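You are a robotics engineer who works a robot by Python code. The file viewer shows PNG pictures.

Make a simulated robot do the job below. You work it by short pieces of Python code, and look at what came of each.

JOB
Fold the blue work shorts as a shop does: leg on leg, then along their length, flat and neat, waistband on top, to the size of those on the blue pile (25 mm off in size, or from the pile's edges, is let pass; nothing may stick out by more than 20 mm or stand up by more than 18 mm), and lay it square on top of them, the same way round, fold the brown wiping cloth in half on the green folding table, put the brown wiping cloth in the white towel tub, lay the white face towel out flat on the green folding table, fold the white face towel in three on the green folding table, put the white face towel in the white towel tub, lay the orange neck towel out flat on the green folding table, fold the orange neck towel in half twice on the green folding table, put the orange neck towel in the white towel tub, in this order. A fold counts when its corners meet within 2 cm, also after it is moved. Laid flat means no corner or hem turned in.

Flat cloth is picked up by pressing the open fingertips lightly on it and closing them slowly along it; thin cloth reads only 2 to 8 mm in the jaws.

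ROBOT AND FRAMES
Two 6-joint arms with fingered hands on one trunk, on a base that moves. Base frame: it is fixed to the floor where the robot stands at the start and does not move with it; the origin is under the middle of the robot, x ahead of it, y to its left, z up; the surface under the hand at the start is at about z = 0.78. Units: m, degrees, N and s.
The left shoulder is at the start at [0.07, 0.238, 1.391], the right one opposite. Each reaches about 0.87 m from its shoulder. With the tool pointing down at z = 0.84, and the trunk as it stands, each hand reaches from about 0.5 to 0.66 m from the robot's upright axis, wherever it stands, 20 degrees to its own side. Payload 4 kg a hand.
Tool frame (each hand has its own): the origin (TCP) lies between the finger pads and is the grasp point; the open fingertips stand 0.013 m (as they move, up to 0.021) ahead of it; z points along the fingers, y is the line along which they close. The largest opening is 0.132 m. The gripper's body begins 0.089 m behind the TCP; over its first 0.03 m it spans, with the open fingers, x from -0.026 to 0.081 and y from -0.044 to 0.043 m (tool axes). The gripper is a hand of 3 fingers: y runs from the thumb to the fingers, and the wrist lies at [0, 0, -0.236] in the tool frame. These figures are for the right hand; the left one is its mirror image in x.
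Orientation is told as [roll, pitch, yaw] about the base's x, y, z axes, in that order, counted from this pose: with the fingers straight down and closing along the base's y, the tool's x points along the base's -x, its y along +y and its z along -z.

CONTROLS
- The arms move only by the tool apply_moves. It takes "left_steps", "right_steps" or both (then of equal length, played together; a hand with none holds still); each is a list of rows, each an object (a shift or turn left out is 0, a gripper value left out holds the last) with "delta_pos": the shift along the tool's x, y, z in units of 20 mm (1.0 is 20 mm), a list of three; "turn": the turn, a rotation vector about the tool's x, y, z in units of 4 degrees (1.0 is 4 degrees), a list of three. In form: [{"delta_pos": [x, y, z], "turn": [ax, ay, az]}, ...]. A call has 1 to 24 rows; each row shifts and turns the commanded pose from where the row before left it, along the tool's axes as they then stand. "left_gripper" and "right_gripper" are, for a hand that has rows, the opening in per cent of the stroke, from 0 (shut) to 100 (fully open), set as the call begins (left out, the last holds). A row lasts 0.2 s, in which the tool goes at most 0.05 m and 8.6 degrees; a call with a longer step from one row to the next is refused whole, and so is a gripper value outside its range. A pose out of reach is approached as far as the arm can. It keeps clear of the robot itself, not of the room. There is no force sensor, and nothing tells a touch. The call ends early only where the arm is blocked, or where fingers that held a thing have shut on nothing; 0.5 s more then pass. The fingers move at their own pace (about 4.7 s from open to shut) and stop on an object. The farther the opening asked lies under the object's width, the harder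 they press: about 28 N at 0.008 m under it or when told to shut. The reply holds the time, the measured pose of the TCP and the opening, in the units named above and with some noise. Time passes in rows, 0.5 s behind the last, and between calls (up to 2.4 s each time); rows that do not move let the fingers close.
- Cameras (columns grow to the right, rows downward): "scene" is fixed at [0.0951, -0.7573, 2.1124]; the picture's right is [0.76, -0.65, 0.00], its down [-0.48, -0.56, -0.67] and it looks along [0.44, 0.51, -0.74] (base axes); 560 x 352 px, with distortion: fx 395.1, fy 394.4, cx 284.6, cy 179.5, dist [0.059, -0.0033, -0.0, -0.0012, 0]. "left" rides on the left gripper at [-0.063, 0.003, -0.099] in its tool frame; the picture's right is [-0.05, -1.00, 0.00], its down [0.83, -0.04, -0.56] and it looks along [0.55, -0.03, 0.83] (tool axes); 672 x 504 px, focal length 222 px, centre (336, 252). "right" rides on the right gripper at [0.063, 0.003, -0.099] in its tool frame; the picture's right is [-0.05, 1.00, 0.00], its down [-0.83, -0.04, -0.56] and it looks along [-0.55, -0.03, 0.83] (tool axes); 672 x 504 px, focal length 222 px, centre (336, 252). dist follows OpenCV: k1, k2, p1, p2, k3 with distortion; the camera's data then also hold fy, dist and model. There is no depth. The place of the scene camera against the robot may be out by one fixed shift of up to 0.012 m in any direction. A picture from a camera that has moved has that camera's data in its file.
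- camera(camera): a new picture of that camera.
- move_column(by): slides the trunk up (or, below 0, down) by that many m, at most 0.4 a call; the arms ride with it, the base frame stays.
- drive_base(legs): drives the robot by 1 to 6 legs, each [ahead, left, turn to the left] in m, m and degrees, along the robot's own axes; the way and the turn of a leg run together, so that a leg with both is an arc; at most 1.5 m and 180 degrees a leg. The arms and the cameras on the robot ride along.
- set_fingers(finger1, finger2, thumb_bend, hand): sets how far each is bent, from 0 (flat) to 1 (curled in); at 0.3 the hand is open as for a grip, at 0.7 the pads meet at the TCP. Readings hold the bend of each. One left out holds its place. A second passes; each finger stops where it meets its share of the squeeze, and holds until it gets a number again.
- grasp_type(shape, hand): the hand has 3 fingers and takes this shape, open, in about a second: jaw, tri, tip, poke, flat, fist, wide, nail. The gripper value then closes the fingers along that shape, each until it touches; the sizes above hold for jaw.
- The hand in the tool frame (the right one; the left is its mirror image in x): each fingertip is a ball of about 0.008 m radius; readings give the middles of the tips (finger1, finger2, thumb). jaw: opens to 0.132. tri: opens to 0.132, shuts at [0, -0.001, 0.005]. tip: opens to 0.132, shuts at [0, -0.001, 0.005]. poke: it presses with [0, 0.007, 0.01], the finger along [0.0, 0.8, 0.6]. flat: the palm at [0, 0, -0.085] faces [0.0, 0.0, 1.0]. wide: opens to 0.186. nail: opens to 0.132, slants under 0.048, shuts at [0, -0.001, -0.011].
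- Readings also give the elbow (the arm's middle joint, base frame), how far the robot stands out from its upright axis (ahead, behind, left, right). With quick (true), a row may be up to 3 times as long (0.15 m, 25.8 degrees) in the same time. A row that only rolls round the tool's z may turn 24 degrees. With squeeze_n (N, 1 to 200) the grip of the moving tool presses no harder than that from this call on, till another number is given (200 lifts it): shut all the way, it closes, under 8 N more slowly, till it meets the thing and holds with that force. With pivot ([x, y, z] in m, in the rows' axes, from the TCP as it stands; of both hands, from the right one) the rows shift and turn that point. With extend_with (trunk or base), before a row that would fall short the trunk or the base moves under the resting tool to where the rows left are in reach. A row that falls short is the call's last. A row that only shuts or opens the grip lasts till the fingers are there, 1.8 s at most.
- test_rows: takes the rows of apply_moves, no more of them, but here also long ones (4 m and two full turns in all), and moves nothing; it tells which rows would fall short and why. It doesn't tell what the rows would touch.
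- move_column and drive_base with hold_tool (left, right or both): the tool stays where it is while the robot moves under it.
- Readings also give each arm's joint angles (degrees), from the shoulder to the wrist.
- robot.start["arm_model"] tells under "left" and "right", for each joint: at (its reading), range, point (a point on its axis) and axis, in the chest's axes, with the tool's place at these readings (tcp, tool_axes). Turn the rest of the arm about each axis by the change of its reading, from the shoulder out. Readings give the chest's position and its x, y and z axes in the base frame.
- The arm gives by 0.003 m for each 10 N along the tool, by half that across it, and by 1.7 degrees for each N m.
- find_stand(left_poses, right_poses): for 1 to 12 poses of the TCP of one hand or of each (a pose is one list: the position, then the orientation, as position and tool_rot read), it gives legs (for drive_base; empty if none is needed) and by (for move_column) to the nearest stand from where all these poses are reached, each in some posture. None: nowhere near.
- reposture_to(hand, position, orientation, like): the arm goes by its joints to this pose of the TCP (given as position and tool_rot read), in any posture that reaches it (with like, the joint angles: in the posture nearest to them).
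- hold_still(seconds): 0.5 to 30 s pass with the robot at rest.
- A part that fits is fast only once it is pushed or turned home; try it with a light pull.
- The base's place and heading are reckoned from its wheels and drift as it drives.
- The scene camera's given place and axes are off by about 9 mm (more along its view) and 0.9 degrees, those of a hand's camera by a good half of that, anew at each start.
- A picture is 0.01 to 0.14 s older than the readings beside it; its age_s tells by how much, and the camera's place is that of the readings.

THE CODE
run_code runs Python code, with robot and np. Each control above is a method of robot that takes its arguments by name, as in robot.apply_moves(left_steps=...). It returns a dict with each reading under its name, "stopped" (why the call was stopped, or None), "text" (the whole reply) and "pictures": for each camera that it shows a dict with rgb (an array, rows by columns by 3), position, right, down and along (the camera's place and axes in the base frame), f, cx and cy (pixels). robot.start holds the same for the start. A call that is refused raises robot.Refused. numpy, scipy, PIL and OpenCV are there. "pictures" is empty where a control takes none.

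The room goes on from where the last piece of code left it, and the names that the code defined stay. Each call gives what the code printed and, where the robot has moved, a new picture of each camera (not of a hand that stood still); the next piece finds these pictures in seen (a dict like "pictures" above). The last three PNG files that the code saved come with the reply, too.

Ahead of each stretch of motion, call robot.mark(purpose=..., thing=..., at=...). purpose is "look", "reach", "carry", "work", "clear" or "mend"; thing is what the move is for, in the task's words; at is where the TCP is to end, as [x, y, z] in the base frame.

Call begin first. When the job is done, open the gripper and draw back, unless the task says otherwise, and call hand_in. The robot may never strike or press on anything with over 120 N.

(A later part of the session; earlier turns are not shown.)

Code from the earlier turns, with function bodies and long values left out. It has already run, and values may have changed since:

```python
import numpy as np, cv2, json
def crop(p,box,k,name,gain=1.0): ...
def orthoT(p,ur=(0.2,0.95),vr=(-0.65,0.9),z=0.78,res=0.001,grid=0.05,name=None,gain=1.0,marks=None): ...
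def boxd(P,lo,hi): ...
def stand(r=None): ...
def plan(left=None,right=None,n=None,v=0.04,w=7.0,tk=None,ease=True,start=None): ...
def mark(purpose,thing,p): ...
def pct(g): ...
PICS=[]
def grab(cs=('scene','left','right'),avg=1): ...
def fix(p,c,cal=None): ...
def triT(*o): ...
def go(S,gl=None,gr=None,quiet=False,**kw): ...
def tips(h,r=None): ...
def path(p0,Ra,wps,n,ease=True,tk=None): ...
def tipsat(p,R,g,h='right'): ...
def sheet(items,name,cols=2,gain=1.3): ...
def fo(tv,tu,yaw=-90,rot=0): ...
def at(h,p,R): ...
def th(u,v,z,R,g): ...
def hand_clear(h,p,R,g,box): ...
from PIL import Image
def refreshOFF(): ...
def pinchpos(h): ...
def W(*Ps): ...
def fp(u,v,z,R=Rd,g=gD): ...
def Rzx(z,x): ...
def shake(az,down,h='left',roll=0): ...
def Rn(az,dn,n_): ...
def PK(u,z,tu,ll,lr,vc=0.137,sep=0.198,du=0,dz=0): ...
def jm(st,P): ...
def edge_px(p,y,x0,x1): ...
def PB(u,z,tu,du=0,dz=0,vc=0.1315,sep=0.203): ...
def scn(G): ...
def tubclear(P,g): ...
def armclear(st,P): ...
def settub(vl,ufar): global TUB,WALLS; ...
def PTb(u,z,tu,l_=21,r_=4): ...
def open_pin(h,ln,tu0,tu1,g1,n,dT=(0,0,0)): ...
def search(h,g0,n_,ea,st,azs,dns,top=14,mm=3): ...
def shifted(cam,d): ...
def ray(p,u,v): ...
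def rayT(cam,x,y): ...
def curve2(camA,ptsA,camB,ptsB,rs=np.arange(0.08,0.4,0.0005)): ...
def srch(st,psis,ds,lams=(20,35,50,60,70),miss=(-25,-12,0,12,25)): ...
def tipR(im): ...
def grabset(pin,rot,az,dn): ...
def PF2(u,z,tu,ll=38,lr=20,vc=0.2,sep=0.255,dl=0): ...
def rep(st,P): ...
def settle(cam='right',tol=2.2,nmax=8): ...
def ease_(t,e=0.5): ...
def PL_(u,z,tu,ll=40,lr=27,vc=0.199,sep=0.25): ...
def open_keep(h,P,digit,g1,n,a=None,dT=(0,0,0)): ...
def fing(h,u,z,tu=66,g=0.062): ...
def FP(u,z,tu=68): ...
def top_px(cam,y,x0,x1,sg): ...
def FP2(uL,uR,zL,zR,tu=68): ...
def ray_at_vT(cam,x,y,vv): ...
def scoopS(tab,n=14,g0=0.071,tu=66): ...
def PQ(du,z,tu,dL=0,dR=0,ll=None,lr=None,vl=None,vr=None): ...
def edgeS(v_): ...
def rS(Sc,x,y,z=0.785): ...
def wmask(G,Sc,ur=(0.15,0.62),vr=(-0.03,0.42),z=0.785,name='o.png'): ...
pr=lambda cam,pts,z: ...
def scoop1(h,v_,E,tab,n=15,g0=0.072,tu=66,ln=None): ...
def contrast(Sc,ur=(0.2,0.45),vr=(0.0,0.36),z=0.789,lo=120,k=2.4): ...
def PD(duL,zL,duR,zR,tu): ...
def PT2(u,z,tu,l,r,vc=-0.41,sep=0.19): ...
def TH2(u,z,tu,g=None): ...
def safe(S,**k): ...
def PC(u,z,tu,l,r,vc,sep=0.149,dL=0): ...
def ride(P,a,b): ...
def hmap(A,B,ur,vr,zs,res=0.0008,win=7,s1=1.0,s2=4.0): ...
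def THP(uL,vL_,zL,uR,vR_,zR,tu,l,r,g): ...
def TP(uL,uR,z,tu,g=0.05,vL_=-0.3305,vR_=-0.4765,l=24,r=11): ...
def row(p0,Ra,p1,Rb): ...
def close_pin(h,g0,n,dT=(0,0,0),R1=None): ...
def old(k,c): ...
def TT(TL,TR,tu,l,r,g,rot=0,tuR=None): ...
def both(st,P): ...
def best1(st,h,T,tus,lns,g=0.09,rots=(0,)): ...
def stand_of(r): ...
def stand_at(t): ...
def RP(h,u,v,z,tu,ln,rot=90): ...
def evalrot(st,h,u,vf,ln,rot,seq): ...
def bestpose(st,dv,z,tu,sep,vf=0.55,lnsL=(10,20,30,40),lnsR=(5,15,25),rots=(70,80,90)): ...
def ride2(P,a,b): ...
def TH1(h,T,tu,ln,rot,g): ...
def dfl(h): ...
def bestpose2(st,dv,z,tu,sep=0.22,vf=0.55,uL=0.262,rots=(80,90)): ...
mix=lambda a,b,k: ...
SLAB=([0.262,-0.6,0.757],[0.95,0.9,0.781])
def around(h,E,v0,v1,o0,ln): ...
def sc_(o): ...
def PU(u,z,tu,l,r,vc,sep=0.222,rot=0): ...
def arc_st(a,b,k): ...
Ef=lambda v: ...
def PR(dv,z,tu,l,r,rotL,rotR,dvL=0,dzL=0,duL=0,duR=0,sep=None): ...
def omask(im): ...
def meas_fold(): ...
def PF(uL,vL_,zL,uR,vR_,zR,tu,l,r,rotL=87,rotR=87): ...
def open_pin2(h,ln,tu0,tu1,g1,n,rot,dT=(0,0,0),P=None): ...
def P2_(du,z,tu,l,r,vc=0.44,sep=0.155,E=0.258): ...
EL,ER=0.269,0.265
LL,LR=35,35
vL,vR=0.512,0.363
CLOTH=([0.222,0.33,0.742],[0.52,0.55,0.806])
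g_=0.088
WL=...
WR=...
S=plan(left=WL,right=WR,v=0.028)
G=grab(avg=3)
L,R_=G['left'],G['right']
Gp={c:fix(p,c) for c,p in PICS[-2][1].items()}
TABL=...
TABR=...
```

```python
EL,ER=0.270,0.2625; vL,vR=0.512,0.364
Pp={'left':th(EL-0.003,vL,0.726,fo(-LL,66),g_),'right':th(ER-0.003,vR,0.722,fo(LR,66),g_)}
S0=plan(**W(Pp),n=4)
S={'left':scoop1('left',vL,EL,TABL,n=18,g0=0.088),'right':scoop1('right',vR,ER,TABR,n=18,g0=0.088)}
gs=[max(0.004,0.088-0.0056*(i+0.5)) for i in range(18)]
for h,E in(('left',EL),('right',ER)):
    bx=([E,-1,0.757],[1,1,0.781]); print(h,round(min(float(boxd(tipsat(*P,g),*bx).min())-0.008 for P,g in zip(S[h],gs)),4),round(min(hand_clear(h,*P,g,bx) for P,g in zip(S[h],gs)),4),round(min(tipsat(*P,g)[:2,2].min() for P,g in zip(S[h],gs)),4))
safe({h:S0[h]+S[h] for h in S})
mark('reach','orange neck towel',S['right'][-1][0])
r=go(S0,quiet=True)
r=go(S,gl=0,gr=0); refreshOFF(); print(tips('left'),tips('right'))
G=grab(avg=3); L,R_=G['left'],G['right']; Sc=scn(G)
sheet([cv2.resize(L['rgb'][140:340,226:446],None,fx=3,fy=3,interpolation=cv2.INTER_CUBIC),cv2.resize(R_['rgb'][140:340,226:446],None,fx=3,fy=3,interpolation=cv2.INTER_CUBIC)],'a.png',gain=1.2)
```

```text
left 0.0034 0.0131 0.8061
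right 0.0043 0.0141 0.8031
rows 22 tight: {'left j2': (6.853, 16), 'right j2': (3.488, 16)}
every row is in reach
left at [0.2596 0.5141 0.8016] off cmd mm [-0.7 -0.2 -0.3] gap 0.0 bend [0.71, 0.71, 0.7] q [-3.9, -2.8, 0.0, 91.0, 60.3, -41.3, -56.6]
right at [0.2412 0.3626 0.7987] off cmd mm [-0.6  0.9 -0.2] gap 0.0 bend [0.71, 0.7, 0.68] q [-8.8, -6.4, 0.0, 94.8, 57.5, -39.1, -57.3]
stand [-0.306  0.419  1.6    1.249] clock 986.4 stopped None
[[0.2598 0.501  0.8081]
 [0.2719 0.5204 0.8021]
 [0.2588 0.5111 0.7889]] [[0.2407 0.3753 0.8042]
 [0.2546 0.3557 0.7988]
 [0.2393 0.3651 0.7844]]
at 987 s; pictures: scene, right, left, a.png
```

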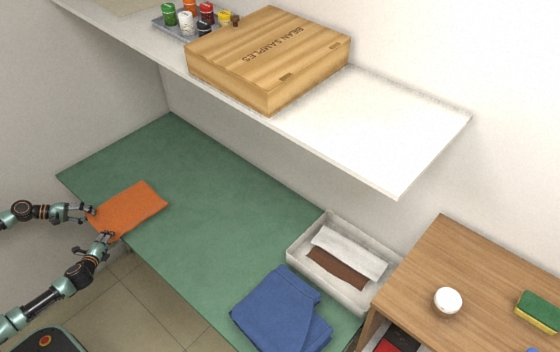

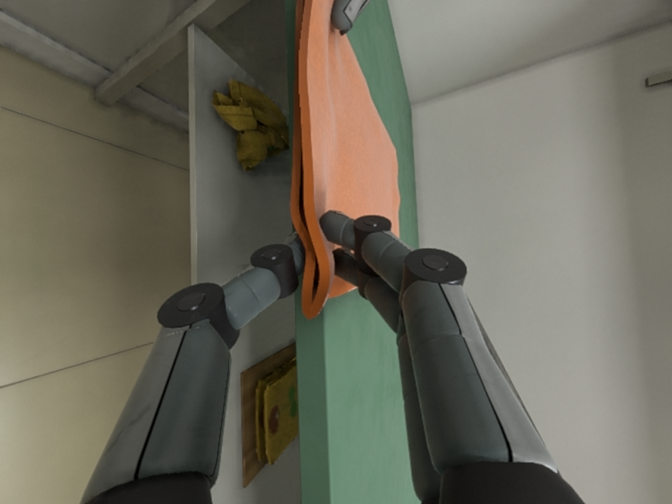

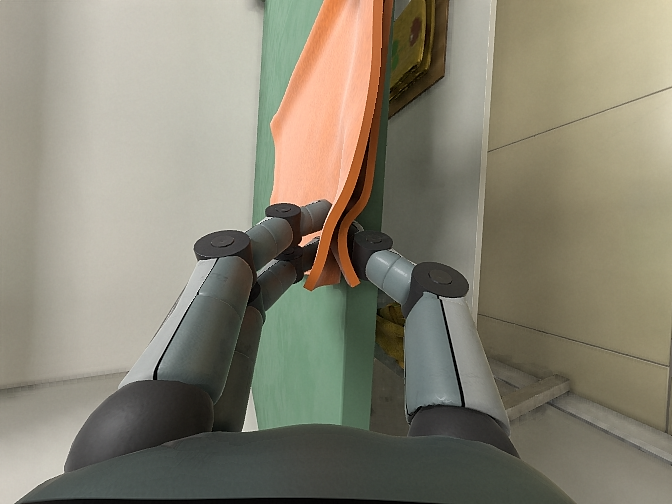

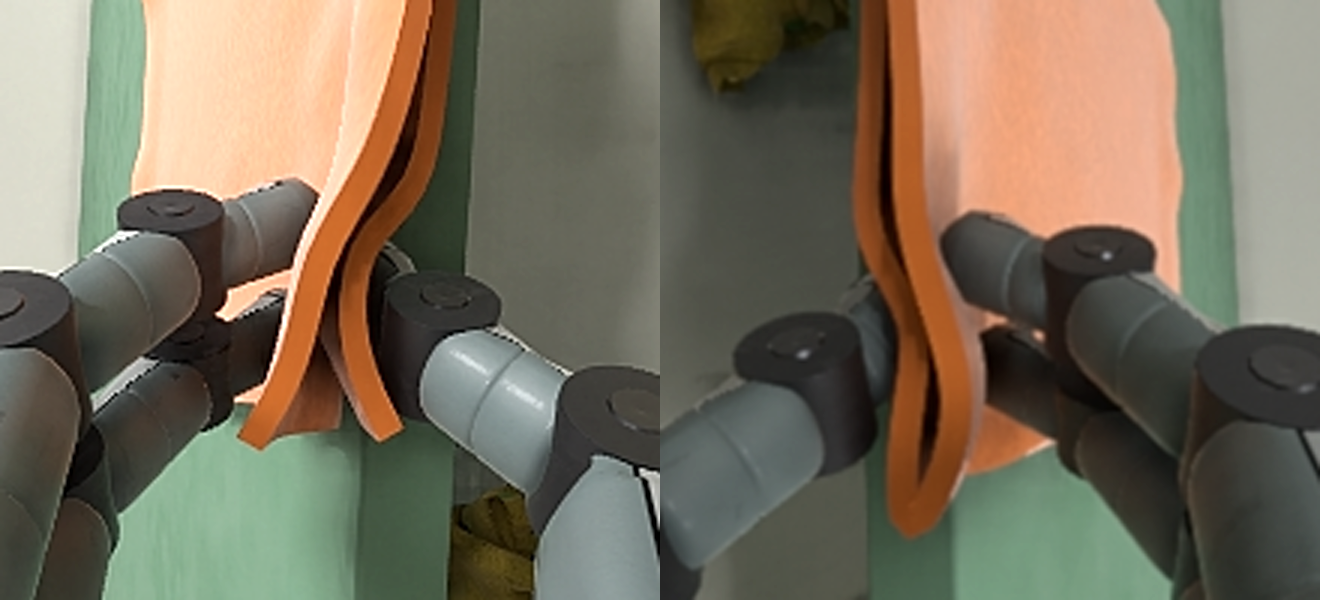

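```python
pL,pR=pinchpos('left'),pinchpos('right'); print(pL,pR)
vLp,vRp=0.5115,0.3635
def PQ2(duL,duR,zL,zR,tu,l=35,r=35,vl=None,vr=None):
    return {'left':at('left',[EL+duL,vLp if vl is None else vl,zL],fo(-l,tu)),'right':at('right',[ER+duR,vRp if vr is None else vr,zR],fo(r,tu))}
Ws=[PQ2(-0.035,-0.043,0.815,0.815,62,35,36),PQ2(-0.07,-0.074,0.848,0.848,53,36,37),PQ2(-0.090,-0.092,0.872,0.872,46,36,38)]
S=plan(**W(*Ws),v=0.014); safe(S)
mark('work','orange neck towel',PQ2(0.068,0.068,0.81,0.81,0)['right'][0])
r=go(S,quiet=True)
G=grab(avg=3); L,R_=G['left'],G['right']; Sc=scn(G); print(pinchpos('left'),pinchpos('right'))
crop(G['scene'],(70,170,170,270),9,'b.png',gain=1.2)
```

```text
[0.2623 0.5109 0.797 ] [0.2435 0.3653 0.793 ]
rows 11 tight: {'left j2': (6.034, 10), 'right j2': (1.648, 10)}
every row is in reach
[0.1797 0.5113 0.8716] [0.1693 0.3643 0.8718]
at 990 s; pictures: scene, right, left, b.png
```

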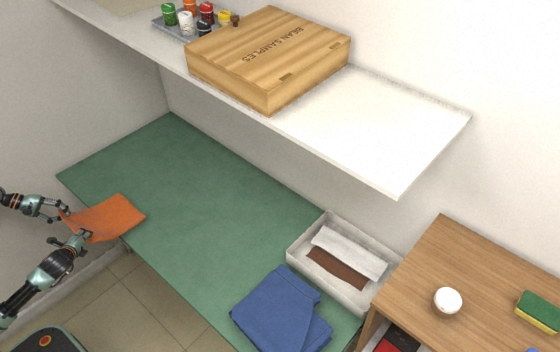

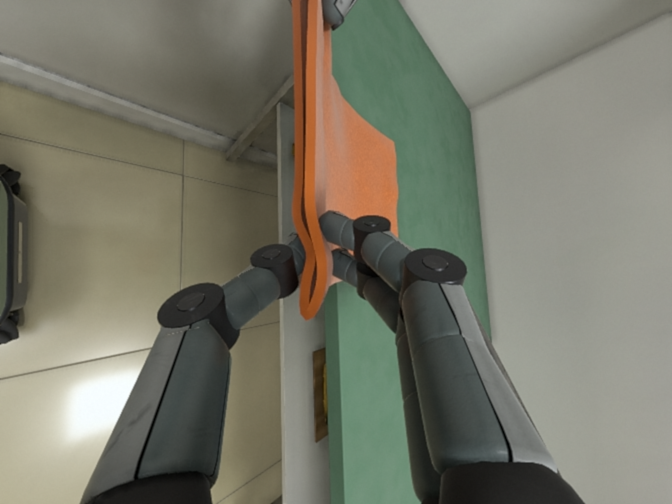

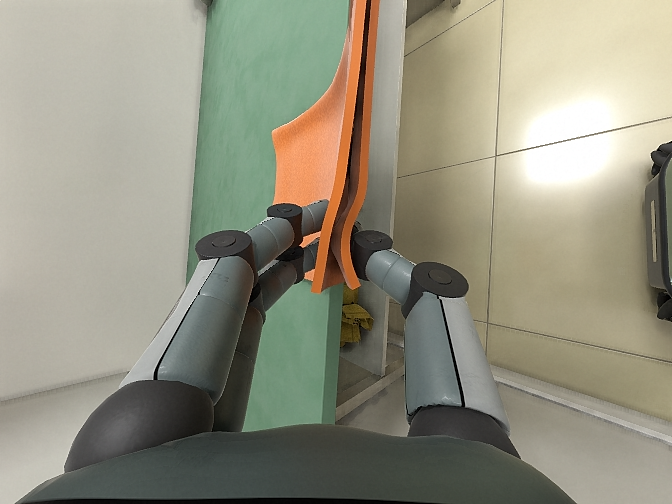

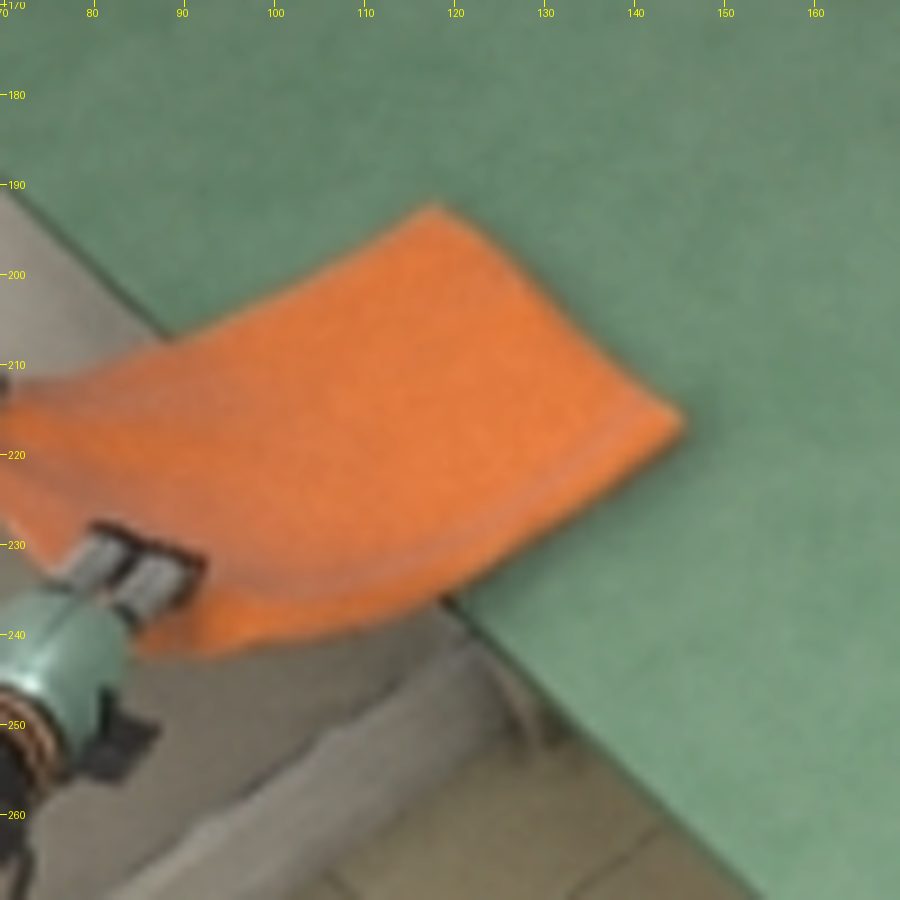

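```python
print('far-left',pr(R_,[(395,141)],0.79),rS(Sc,117.7,192,0.79),'far-right',pr(L,[(272,131)],0.796),rS(Sc,146,216.5,0.79))
print('far mid',pr(R_,[(398,180),(398,225)],0.79),pr(L,[(276,170),(275,200)],0.79))
Sp=scn(Gp); print('before (scene)',rS(Sp,141.5,179.3,0.79),rS(Sp,168.3,202.5,0.79))
print('edge',pr(R_,[(337,320),(342,450)],0.78),pr(L,[(328,300),(324,400)],0.78))
```

```text
far-left [[0.396, 0.546]] (0.1188, 0.5274) far-right [[0.401, 0.335]] (0.1181, 0.3214)
far mid [[0.397, 0.483], [0.387, 0.412]] [[0.393, 0.395], [0.39, 0.441]]
before (scene) (0.2317, 0.5127) (0.2258, 0.3117)
edge [[0.262, 0.296], [0.26, 0.163]] [[0.277, 0.572], [0.276, 0.684]]
at 990 s; pictures: none, as the robot has not moved
```

```python
S=plan(**W(PQ2(-0.092,-0.093,0.893,0.893,42,36,38)),v=0.008); safe(S); r=go(S,quiet=True)
G=grab(avg=3); L,R_=G['left'],G['right']; Sc=scn(G); print(pinchpos('left'),pinchpos('right'))
crop(G['scene'],(70,170,170,270),9,'b.png',gain=1.2)
```

```text
rows 4 tight: {'left j2': (5.637, 3), 'right j2': (1.17, 3)}
every row is in reach
[0.1774 0.5113 0.8927] [0.1682 0.3641 0.893 ]
at 992 s; pictures: scene, right, left, b.png
```

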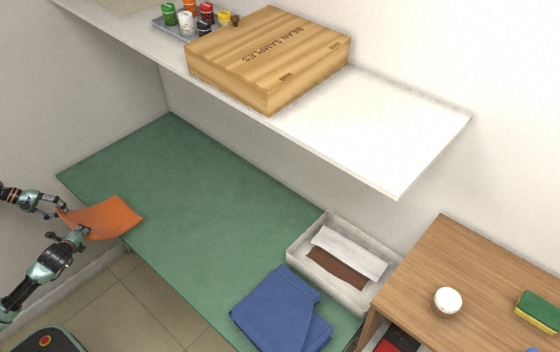

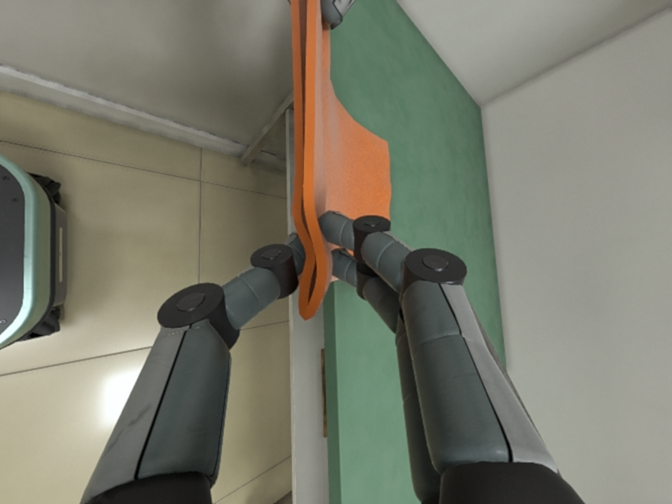

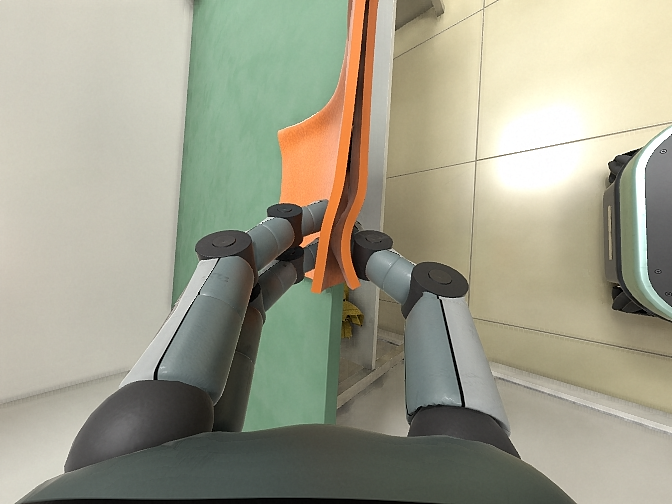

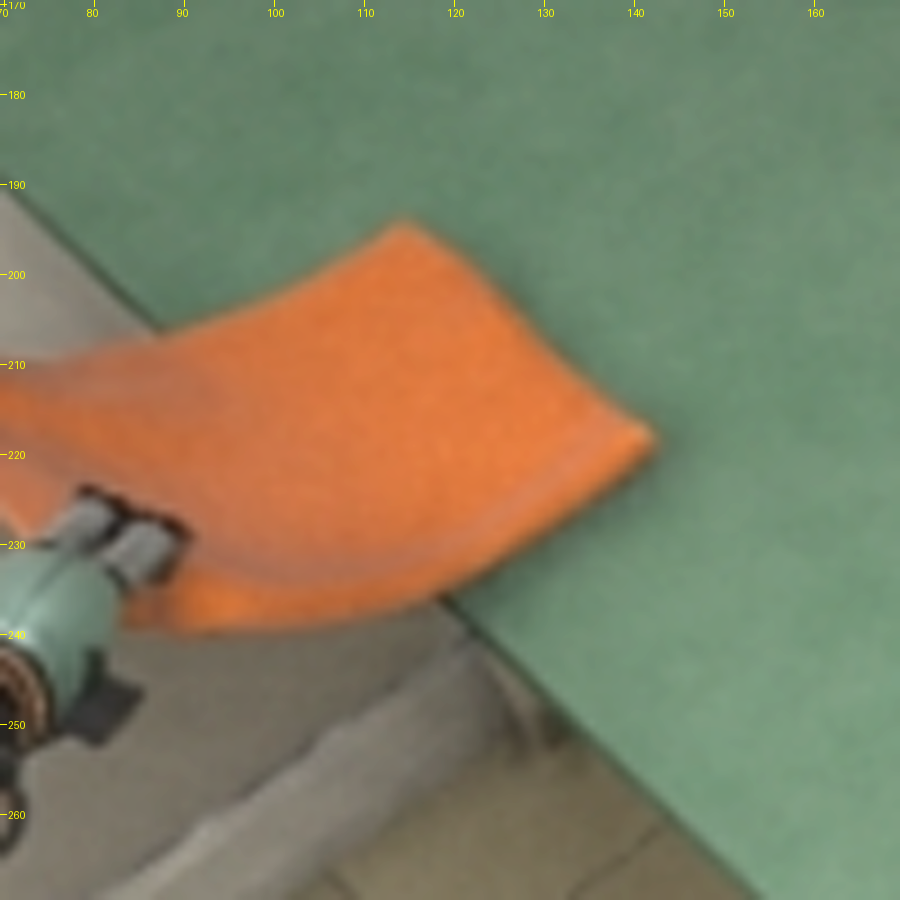

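```python
print('far-left',pr(R_,[(387.5,142)],0.79),rS(Sc,114.3,193.8,0.79),'far-right',pr(L,[(278,131)],0.80),rS(Sc,142.7,218.3,0.79))
print('far mid',pr(R_,[(390,180),(389,215)],0.79),pr(L,[(282,170),(280,200)],0.79))
```

```text
far-left [[0.379, 0.544]] (0.1033, 0.5294) far-right [[0.378, 0.34]] (0.1036, 0.3239)
far mid [[0.379, 0.483], [0.37, 0.428]] [[0.377, 0.396], [0.378, 0.441]]
at 992 s; pictures: none, as the robot has not moved
```

```python
P0=PQ2(-0.093,-0.094,0.901,0.901,40,36,38)
S1=plan(**W(P0),n=3)
Ws=[PQ2(-0.055,-0.055,0.897,0.897,32,36,37),PQ2(-0.005,-0.005,0.886,0.886,21,35,36,0.513,0.3645),PQ2(0.035,0.035,0.862,0.862,11,34,35,0.515,0.366),PQ2(0.052,0.052,0.835,0.835,4,34,34,0.516,0.3665)]
S2=plan(**W(*Ws),start=P0,v=0.016)
S={h:S1[h]+[S1[h][-1]]+S2[h] for h in S1}; safe(S); r=go(S,quiet=True)
G=grab(avg=3); L,R_=G['left'],G['right']; Sc=scn(G); print(pinchpos('left'),pinchpos('right'))
def mf2(z=0.789):
    a=orthoT(L,(0.19,0.42),(0.30,0.58),z=z,res=0.0004,grid=0.02); b=orthoT(R_,(0.19,0.42),(0.30,0.58),z=z,res=0.0004,grid=0.02); sheet([a,b],'a.png',gain=1.2)
mf2(); crop(G['scene'],(70,170,170,270),9,'b.png',gain=1.2)
```

```text
rows 19 tight: {'left j2': (5.483, 3), 'right j2': (1.008, 2)}
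every row is in reach
[0.3218 0.5143 0.8347] [0.3142 0.3683 0.8354]
at 996 s; pictures: scene, right, left, a.png, b.png
```

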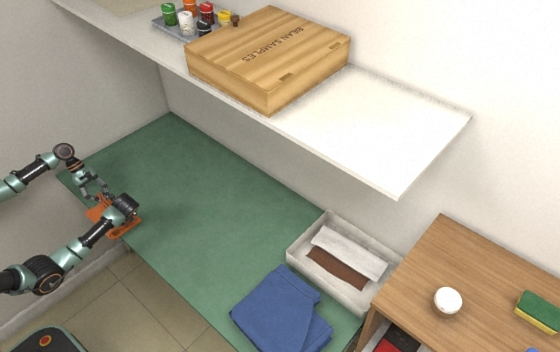

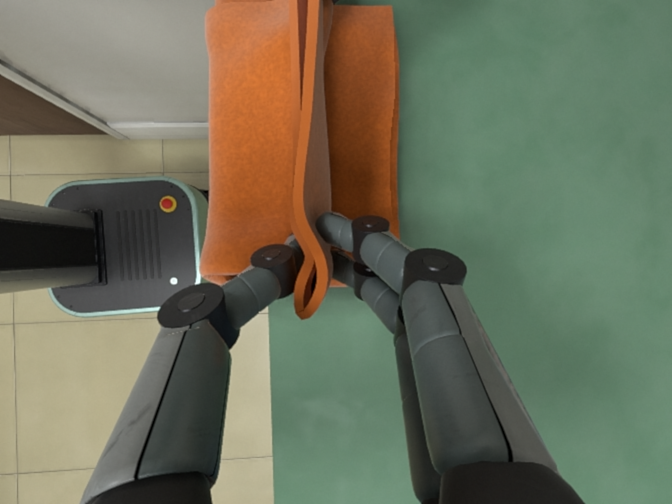

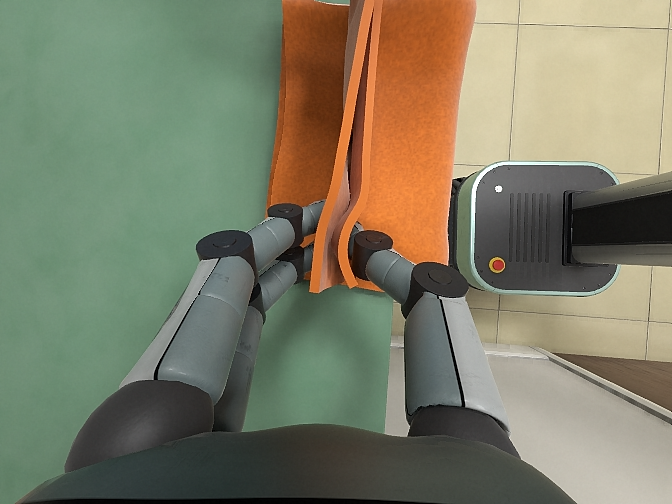

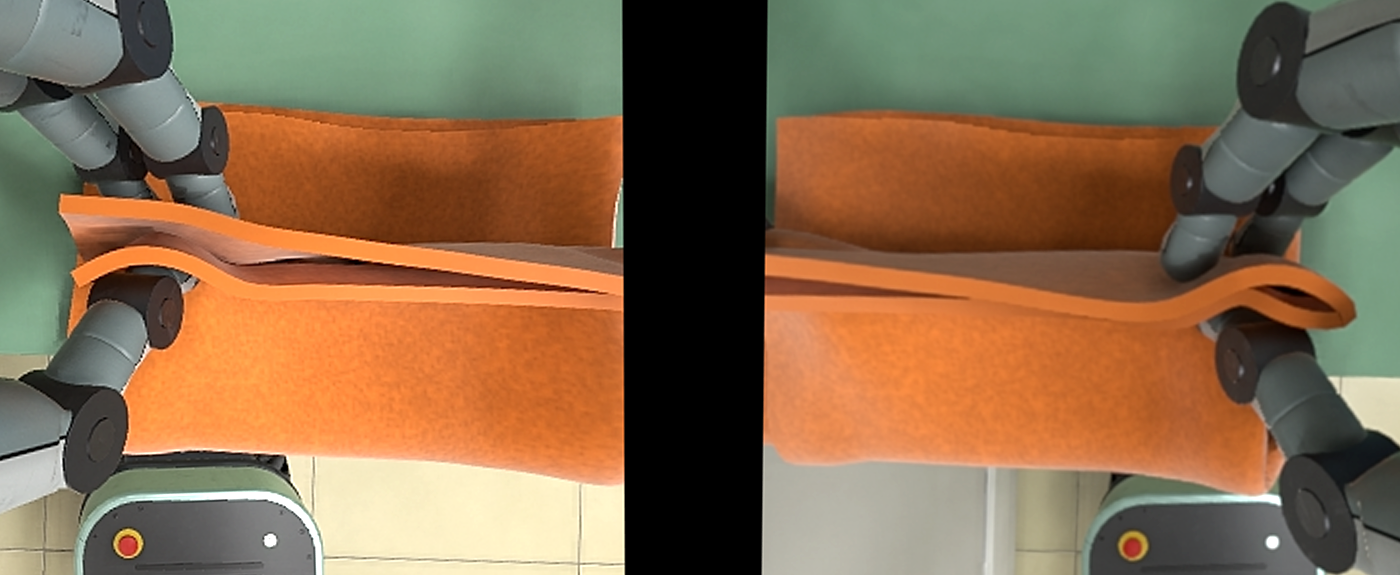

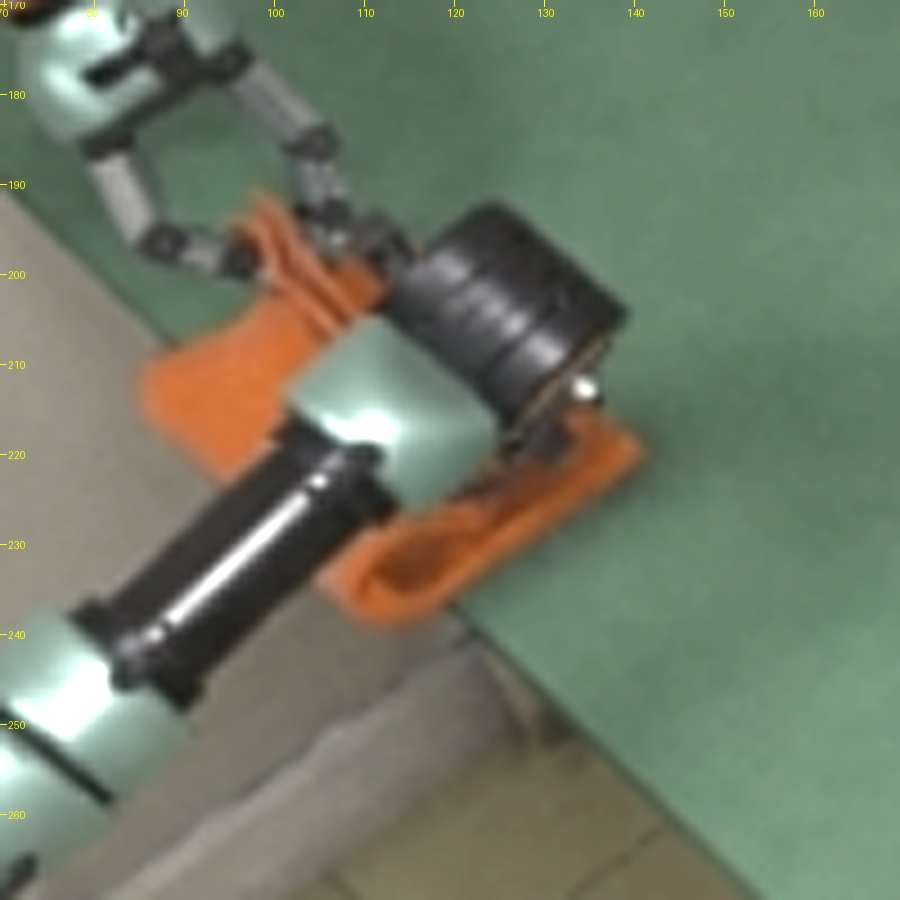

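```python
print('far',pr(R_,[(393,7),(399,60),(397,180),(400,235)],0.788),pr(L,[(283,2),(279,130),(268,205)],0.788))
print('crease',pr(R_,[(208,40),(209,150),(201,265)],0.795),pr(L,[(475,5),(459,120),(449,250)],0.795))
def PQ3(uL,uR,zL,zR,tu,vl,vr,l=34,r=33): return {'left':at('left',[uL,vl,zL],fo(-l,tu)),'right':at('right',[uR,vr,zR],fo(r,tu))}
Pe=PQ3(0.336,0.332,0.811,0.814,-3,0.5235,0.3735)
print(both(stand(),Pe),rep(stand(),Pe),[tipsat(*Pe[h],0.006)[:,2].round(4) for h in Pe])
S=plan(**W(PQ3(0.331,0.326,0.823,0.825,0,0.521,0.371),Pe),v=0.007); safe(S); r=go(S,quiet=True)
G=grab(avg=3); L,R_=G['left'],G['right']; Sc=scn(G); print(pinchpos('left'),pinchpos('right'))
mf2(); crop(G['scene'],(70,170,170,270),9,'b.png',gain=1.2)
```

```text
far [[0.374, 0.549], [0.377, 0.509], [0.37, 0.418], [0.371, 0.376]] [[0.373, 0.332], [0.372, 0.432], [0.378, 0.491]]
crease [[0.239, 0.519], [0.236, 0.442], [0.227, 0.361]] [[0.23, 0.341], [0.238, 0.425], [0.241, 0.52]]
(2.9, 'lleftwall', 0.112) l:[58, -1, 19, 34, -82, -6] m4 r:[50, -4, 36, 30, -87, 4] m14 [array([0.8038, 0.8172, 0.8125]), array([0.8201, 0.807 , 0.8156])]
rows 6 tight: {'right j2': (11.219, 0), 'left j3': (4.856, 5)}
every row is in reach
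[0.3377 0.5213 0.8107] [0.332  0.3753 0.8142]
at 998 s; pictures: scene, right, left, a.png, b.png
```

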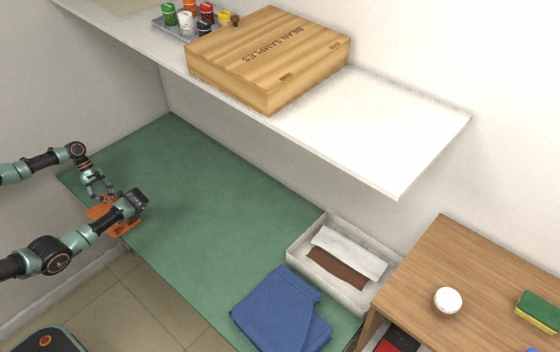

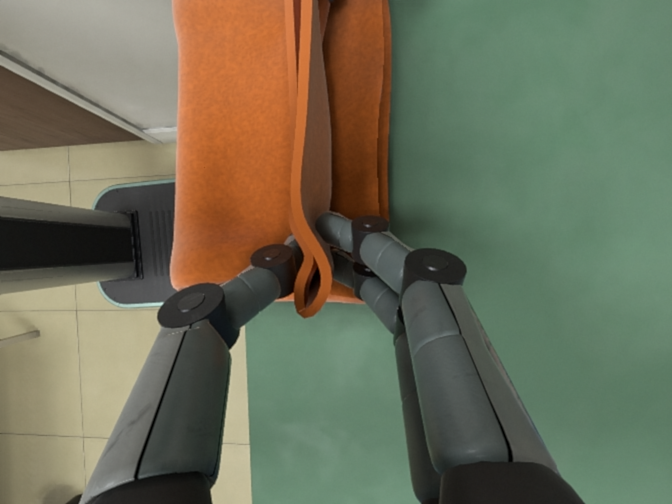

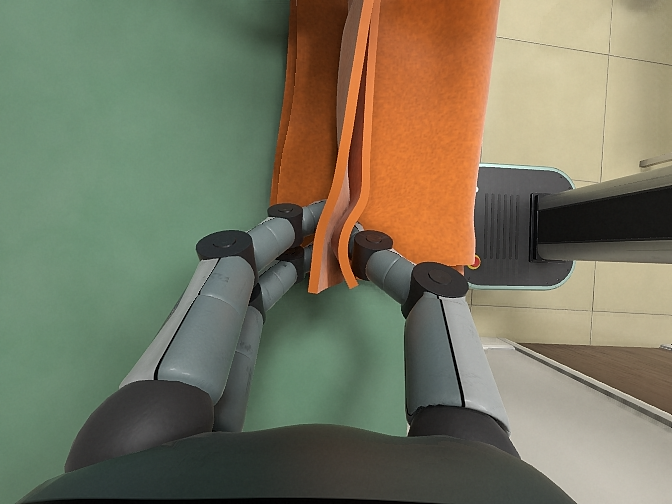

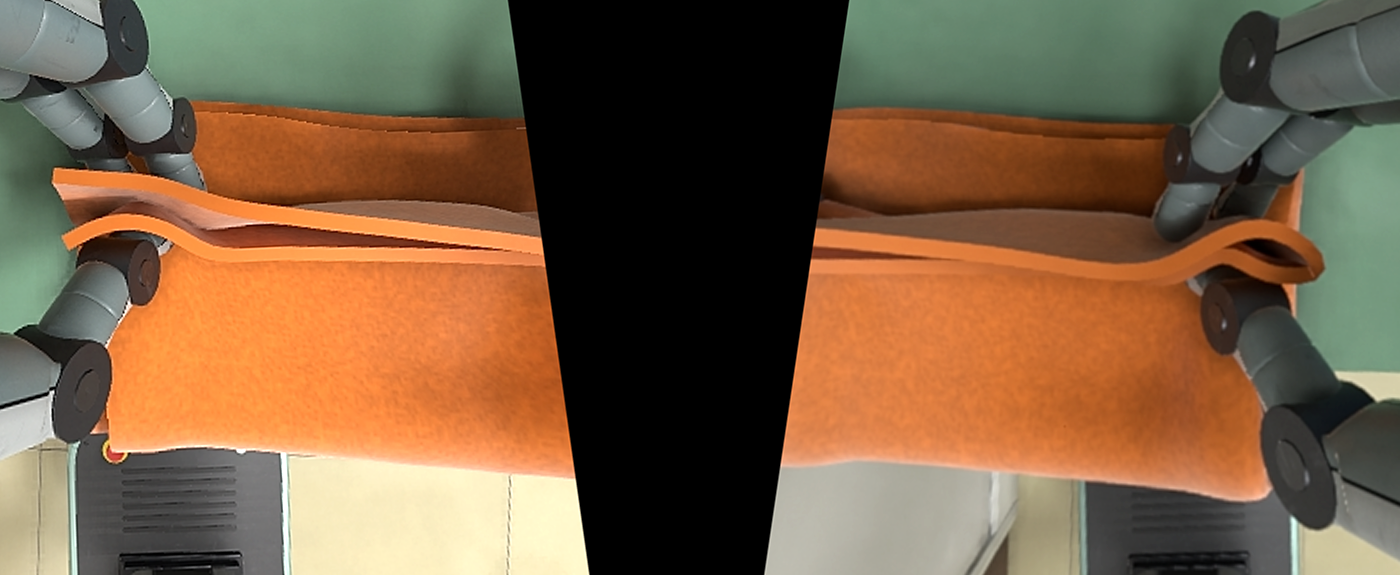

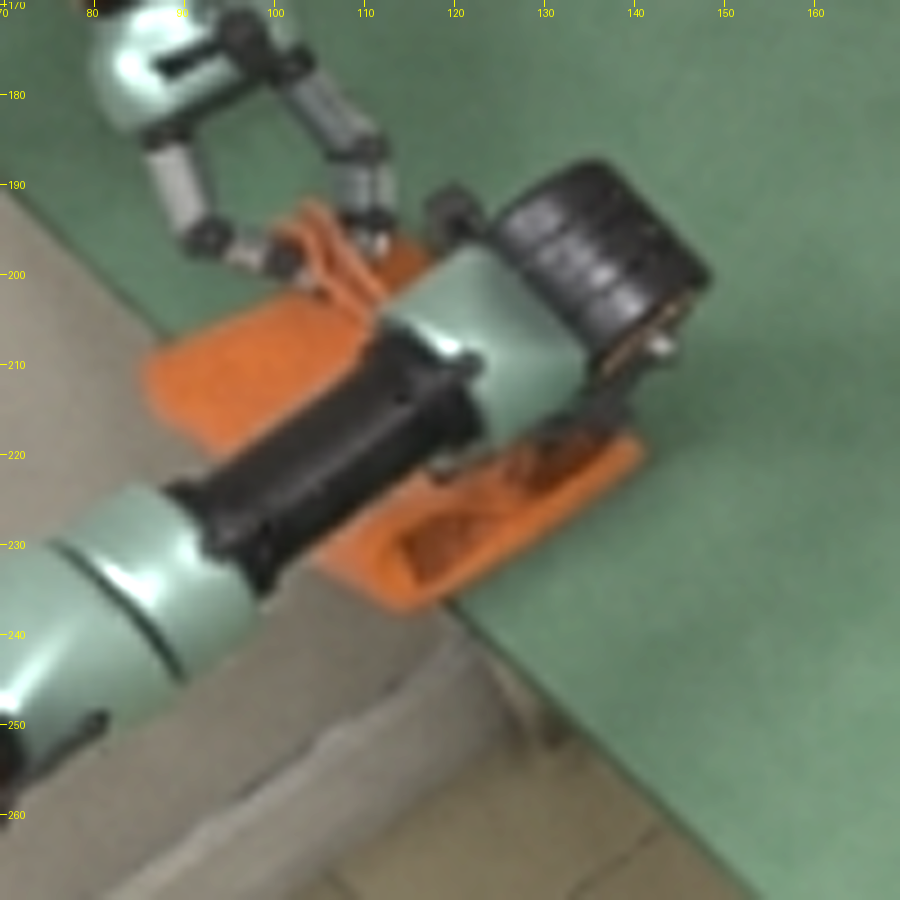

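```python
Pe=PQ3(0.3355,0.335,0.810,0.812,-1,0.526,0.3745)
S0=plan(**W(Pe),n=2)
S={'left':open_pin2('left',-34,-1,15,0.05,10,0,P=Pe['left']),'right':open_pin2('right',33,-1,15,0.05,10,0,P=Pe['right'])}
for h in S:
    p,R=S[h][-1]; ln=-34 if h=='left' else 33
    S[h]+=path(p,R,[(p+[-0.004,0,0.022],fo(ln,18)),(p+[-0.035,0,0.055],fo(ln,24))],5)
safe({h:S0[h]+S[h] for h in S})
r=go(S0,quiet=True)
mark('clear','orange neck towel',S['right'][-1][0])
r=go(S,gl=pct(0.07),gr=pct(0.07))
G=grab(avg=3); L,R_=G['left'],G['right']; Sc=scn(G); mf2(0.794); crop(G['scene'],(70,170,170,270),9,'b.png',gain=1.2)
```

```text
rows 17 tight: {'left j3': (10.991, 0), 'right j2': (4.188, 16), 'left j2': (10.927, 16)}
every row is in reach
left at [0.3248 0.5287 0.8771] off cmd mm [-0.6 -0.2 -0.5] gap 0.0701 bend [0.49, 0.49, 0.49] q [27.8, -1.3, 0.0, 82.0, 33.2, -87.1, -3.1]
right at [0.3219 0.3732 0.8792] off cmd mm [-0.8  0.1 -0.2] gap 0.0694 bend [0.49, 0.49, 0.48] q [25.6, -7.6, 0.0, 85.6, 24.9, -86.6, -0.2]
stand [-0.304  0.419  1.6    1.249] clock 1003.2 stopped None
at 1003 s; pictures: scene, right, left, a.png, b.png
```

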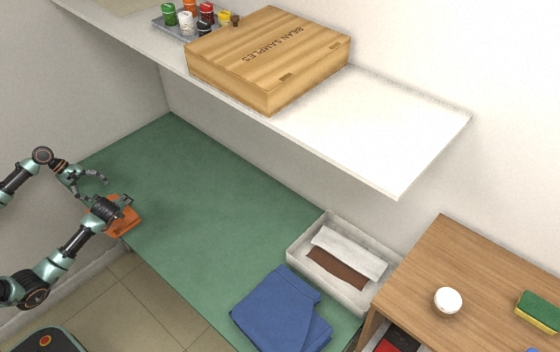

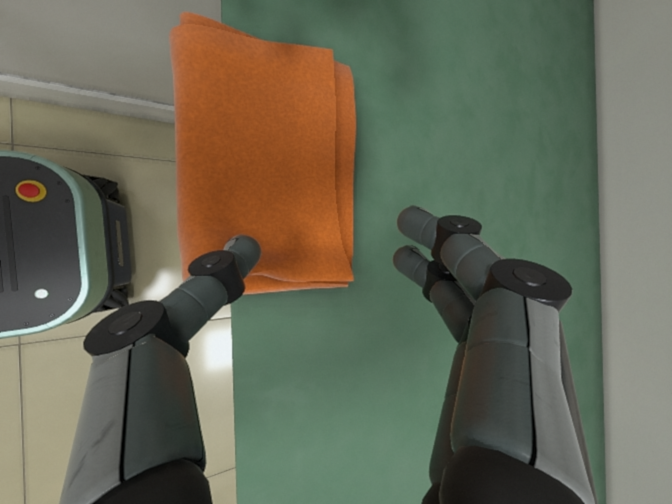

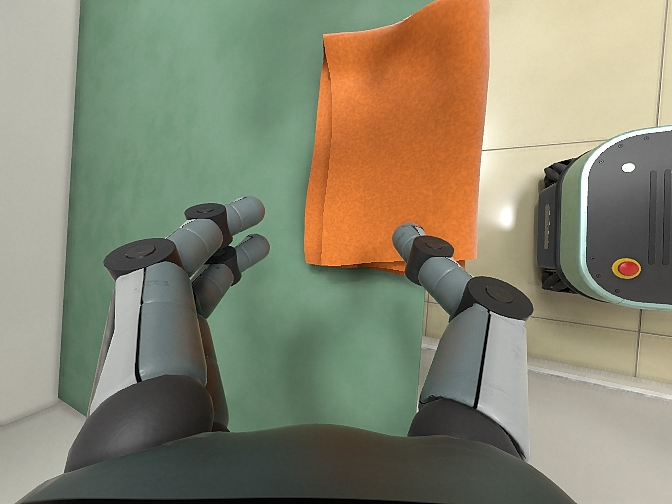

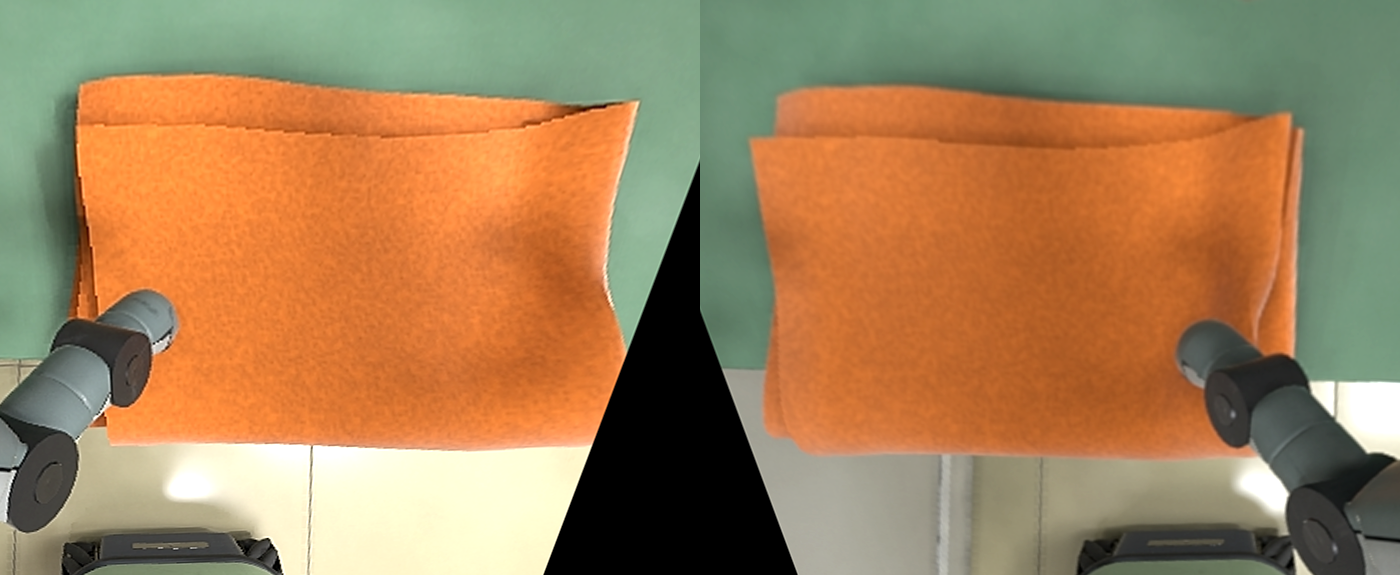

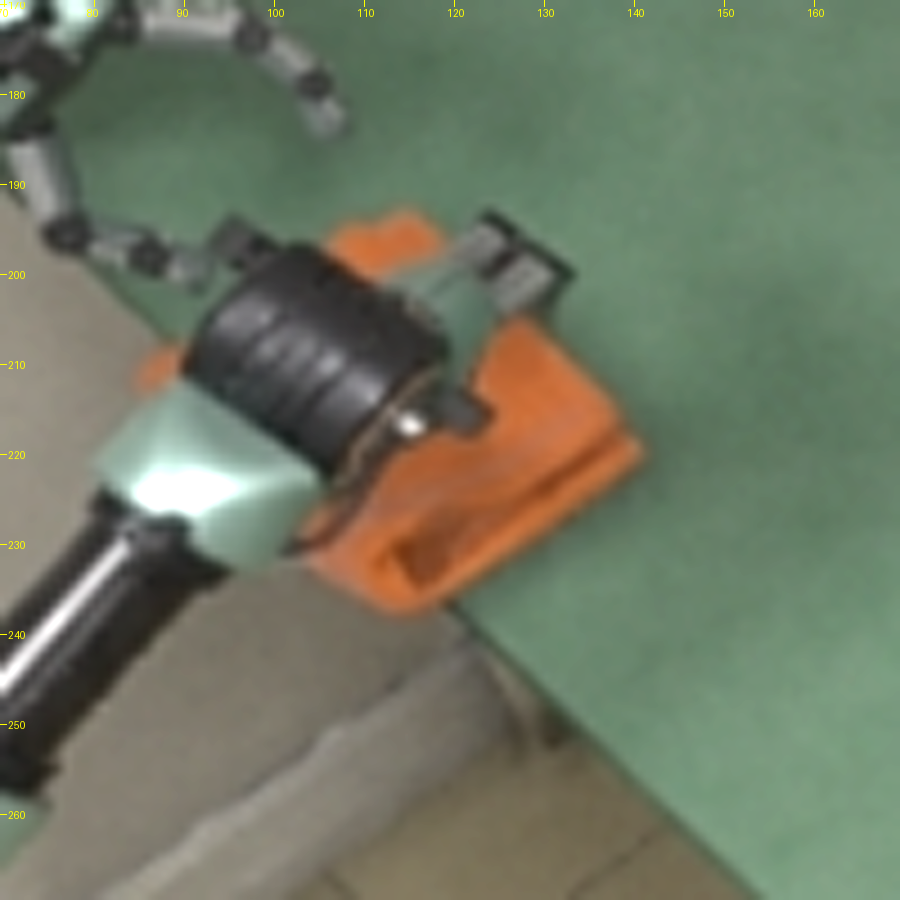

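```python
G=grab(avg=4); L=G['left']; R_=G['right']; Sc=scn(G)
Image.fromarray(np.vstack([L['rgb'],R_['rgb']])).save('a.png')
crop(L,(260,210,420,330),6,'b.png')
crop(R_,(280,10,440,130),6,'c.png')
```

```text
at 1003 s; pictures: a.png, b.png, c.png
```

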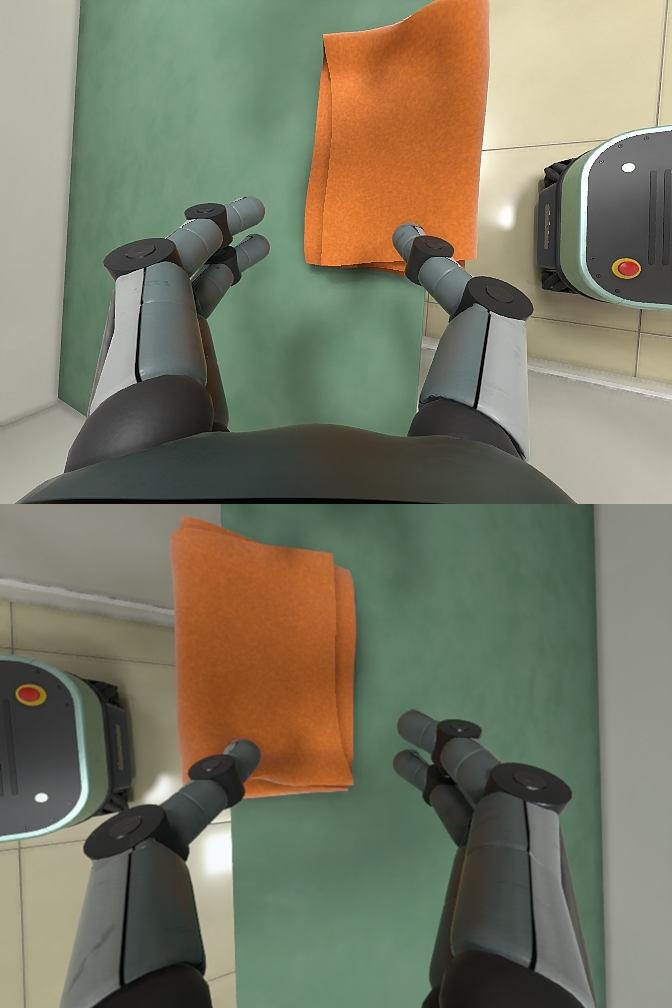

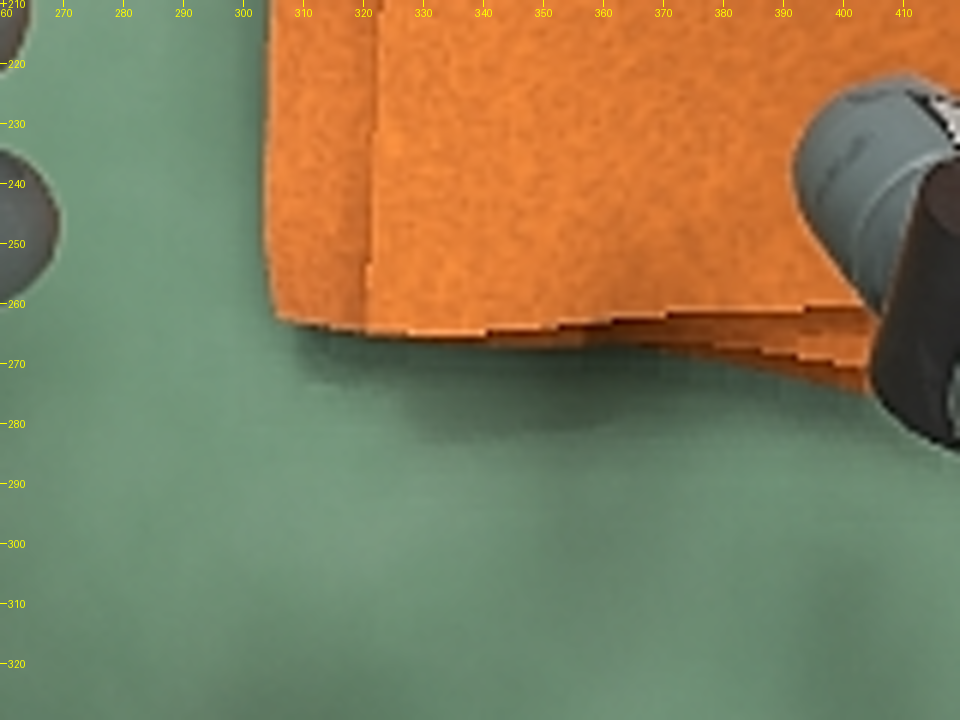

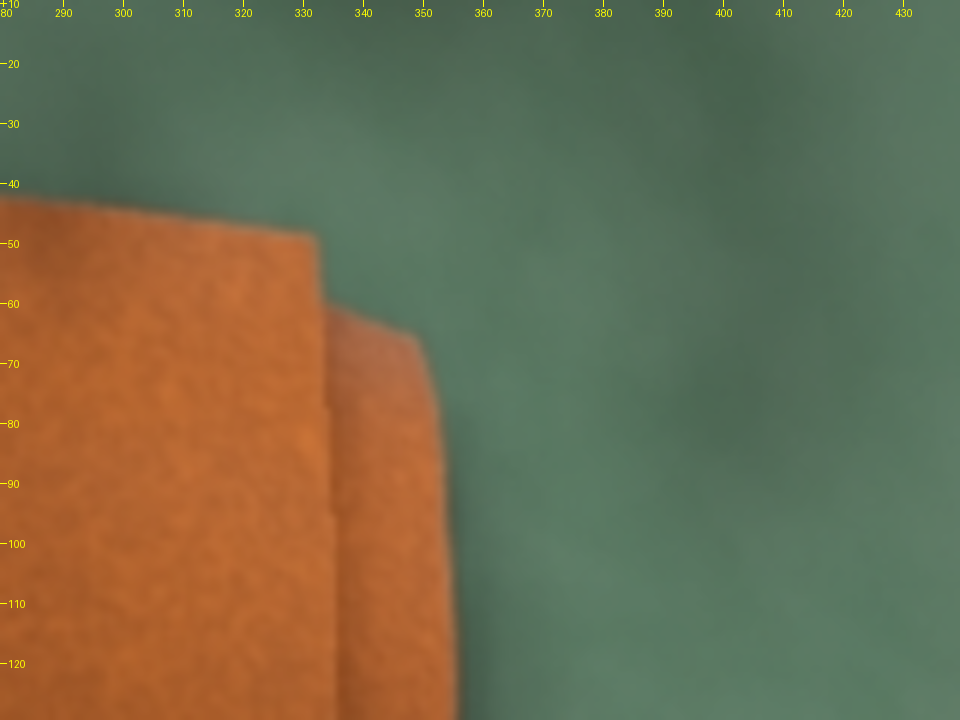

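```python
print('top',triT((L,320.5,264.5),(R_,332.3,48.5)))
print('inner',triT((L,305.5,262),(R_,349,65.5)))
crop(L,(300,0,500,100),5,'a.png')
crop(R_,(220,230,380,310),6,'b.png')
print(Sc['rgb'].shape)
def projT(cam,P):
    pass
zs=np.arange(0.775,0.83,0.001)
H,Sx=hmap(L,R_,(0.2,0.42),(0.31,0.58),zs)
print(H.shape)
import matplotlib
```

```text
top (array([0.361 , 0.548 , 0.8081]), array([0.002, 0.002]))
inner (array([0.3821, 0.5474, 0.7975]), array([0.0021, 0.0021]))
(352, 560, 3)
(275, 338)
Traceback (most recent call last):
  File "code543", line 12, in <module>
    import matplotlib
ModuleNotFoundError: No module named 'matplotlib'
at 1003 s; pictures: a.png, b.png
```

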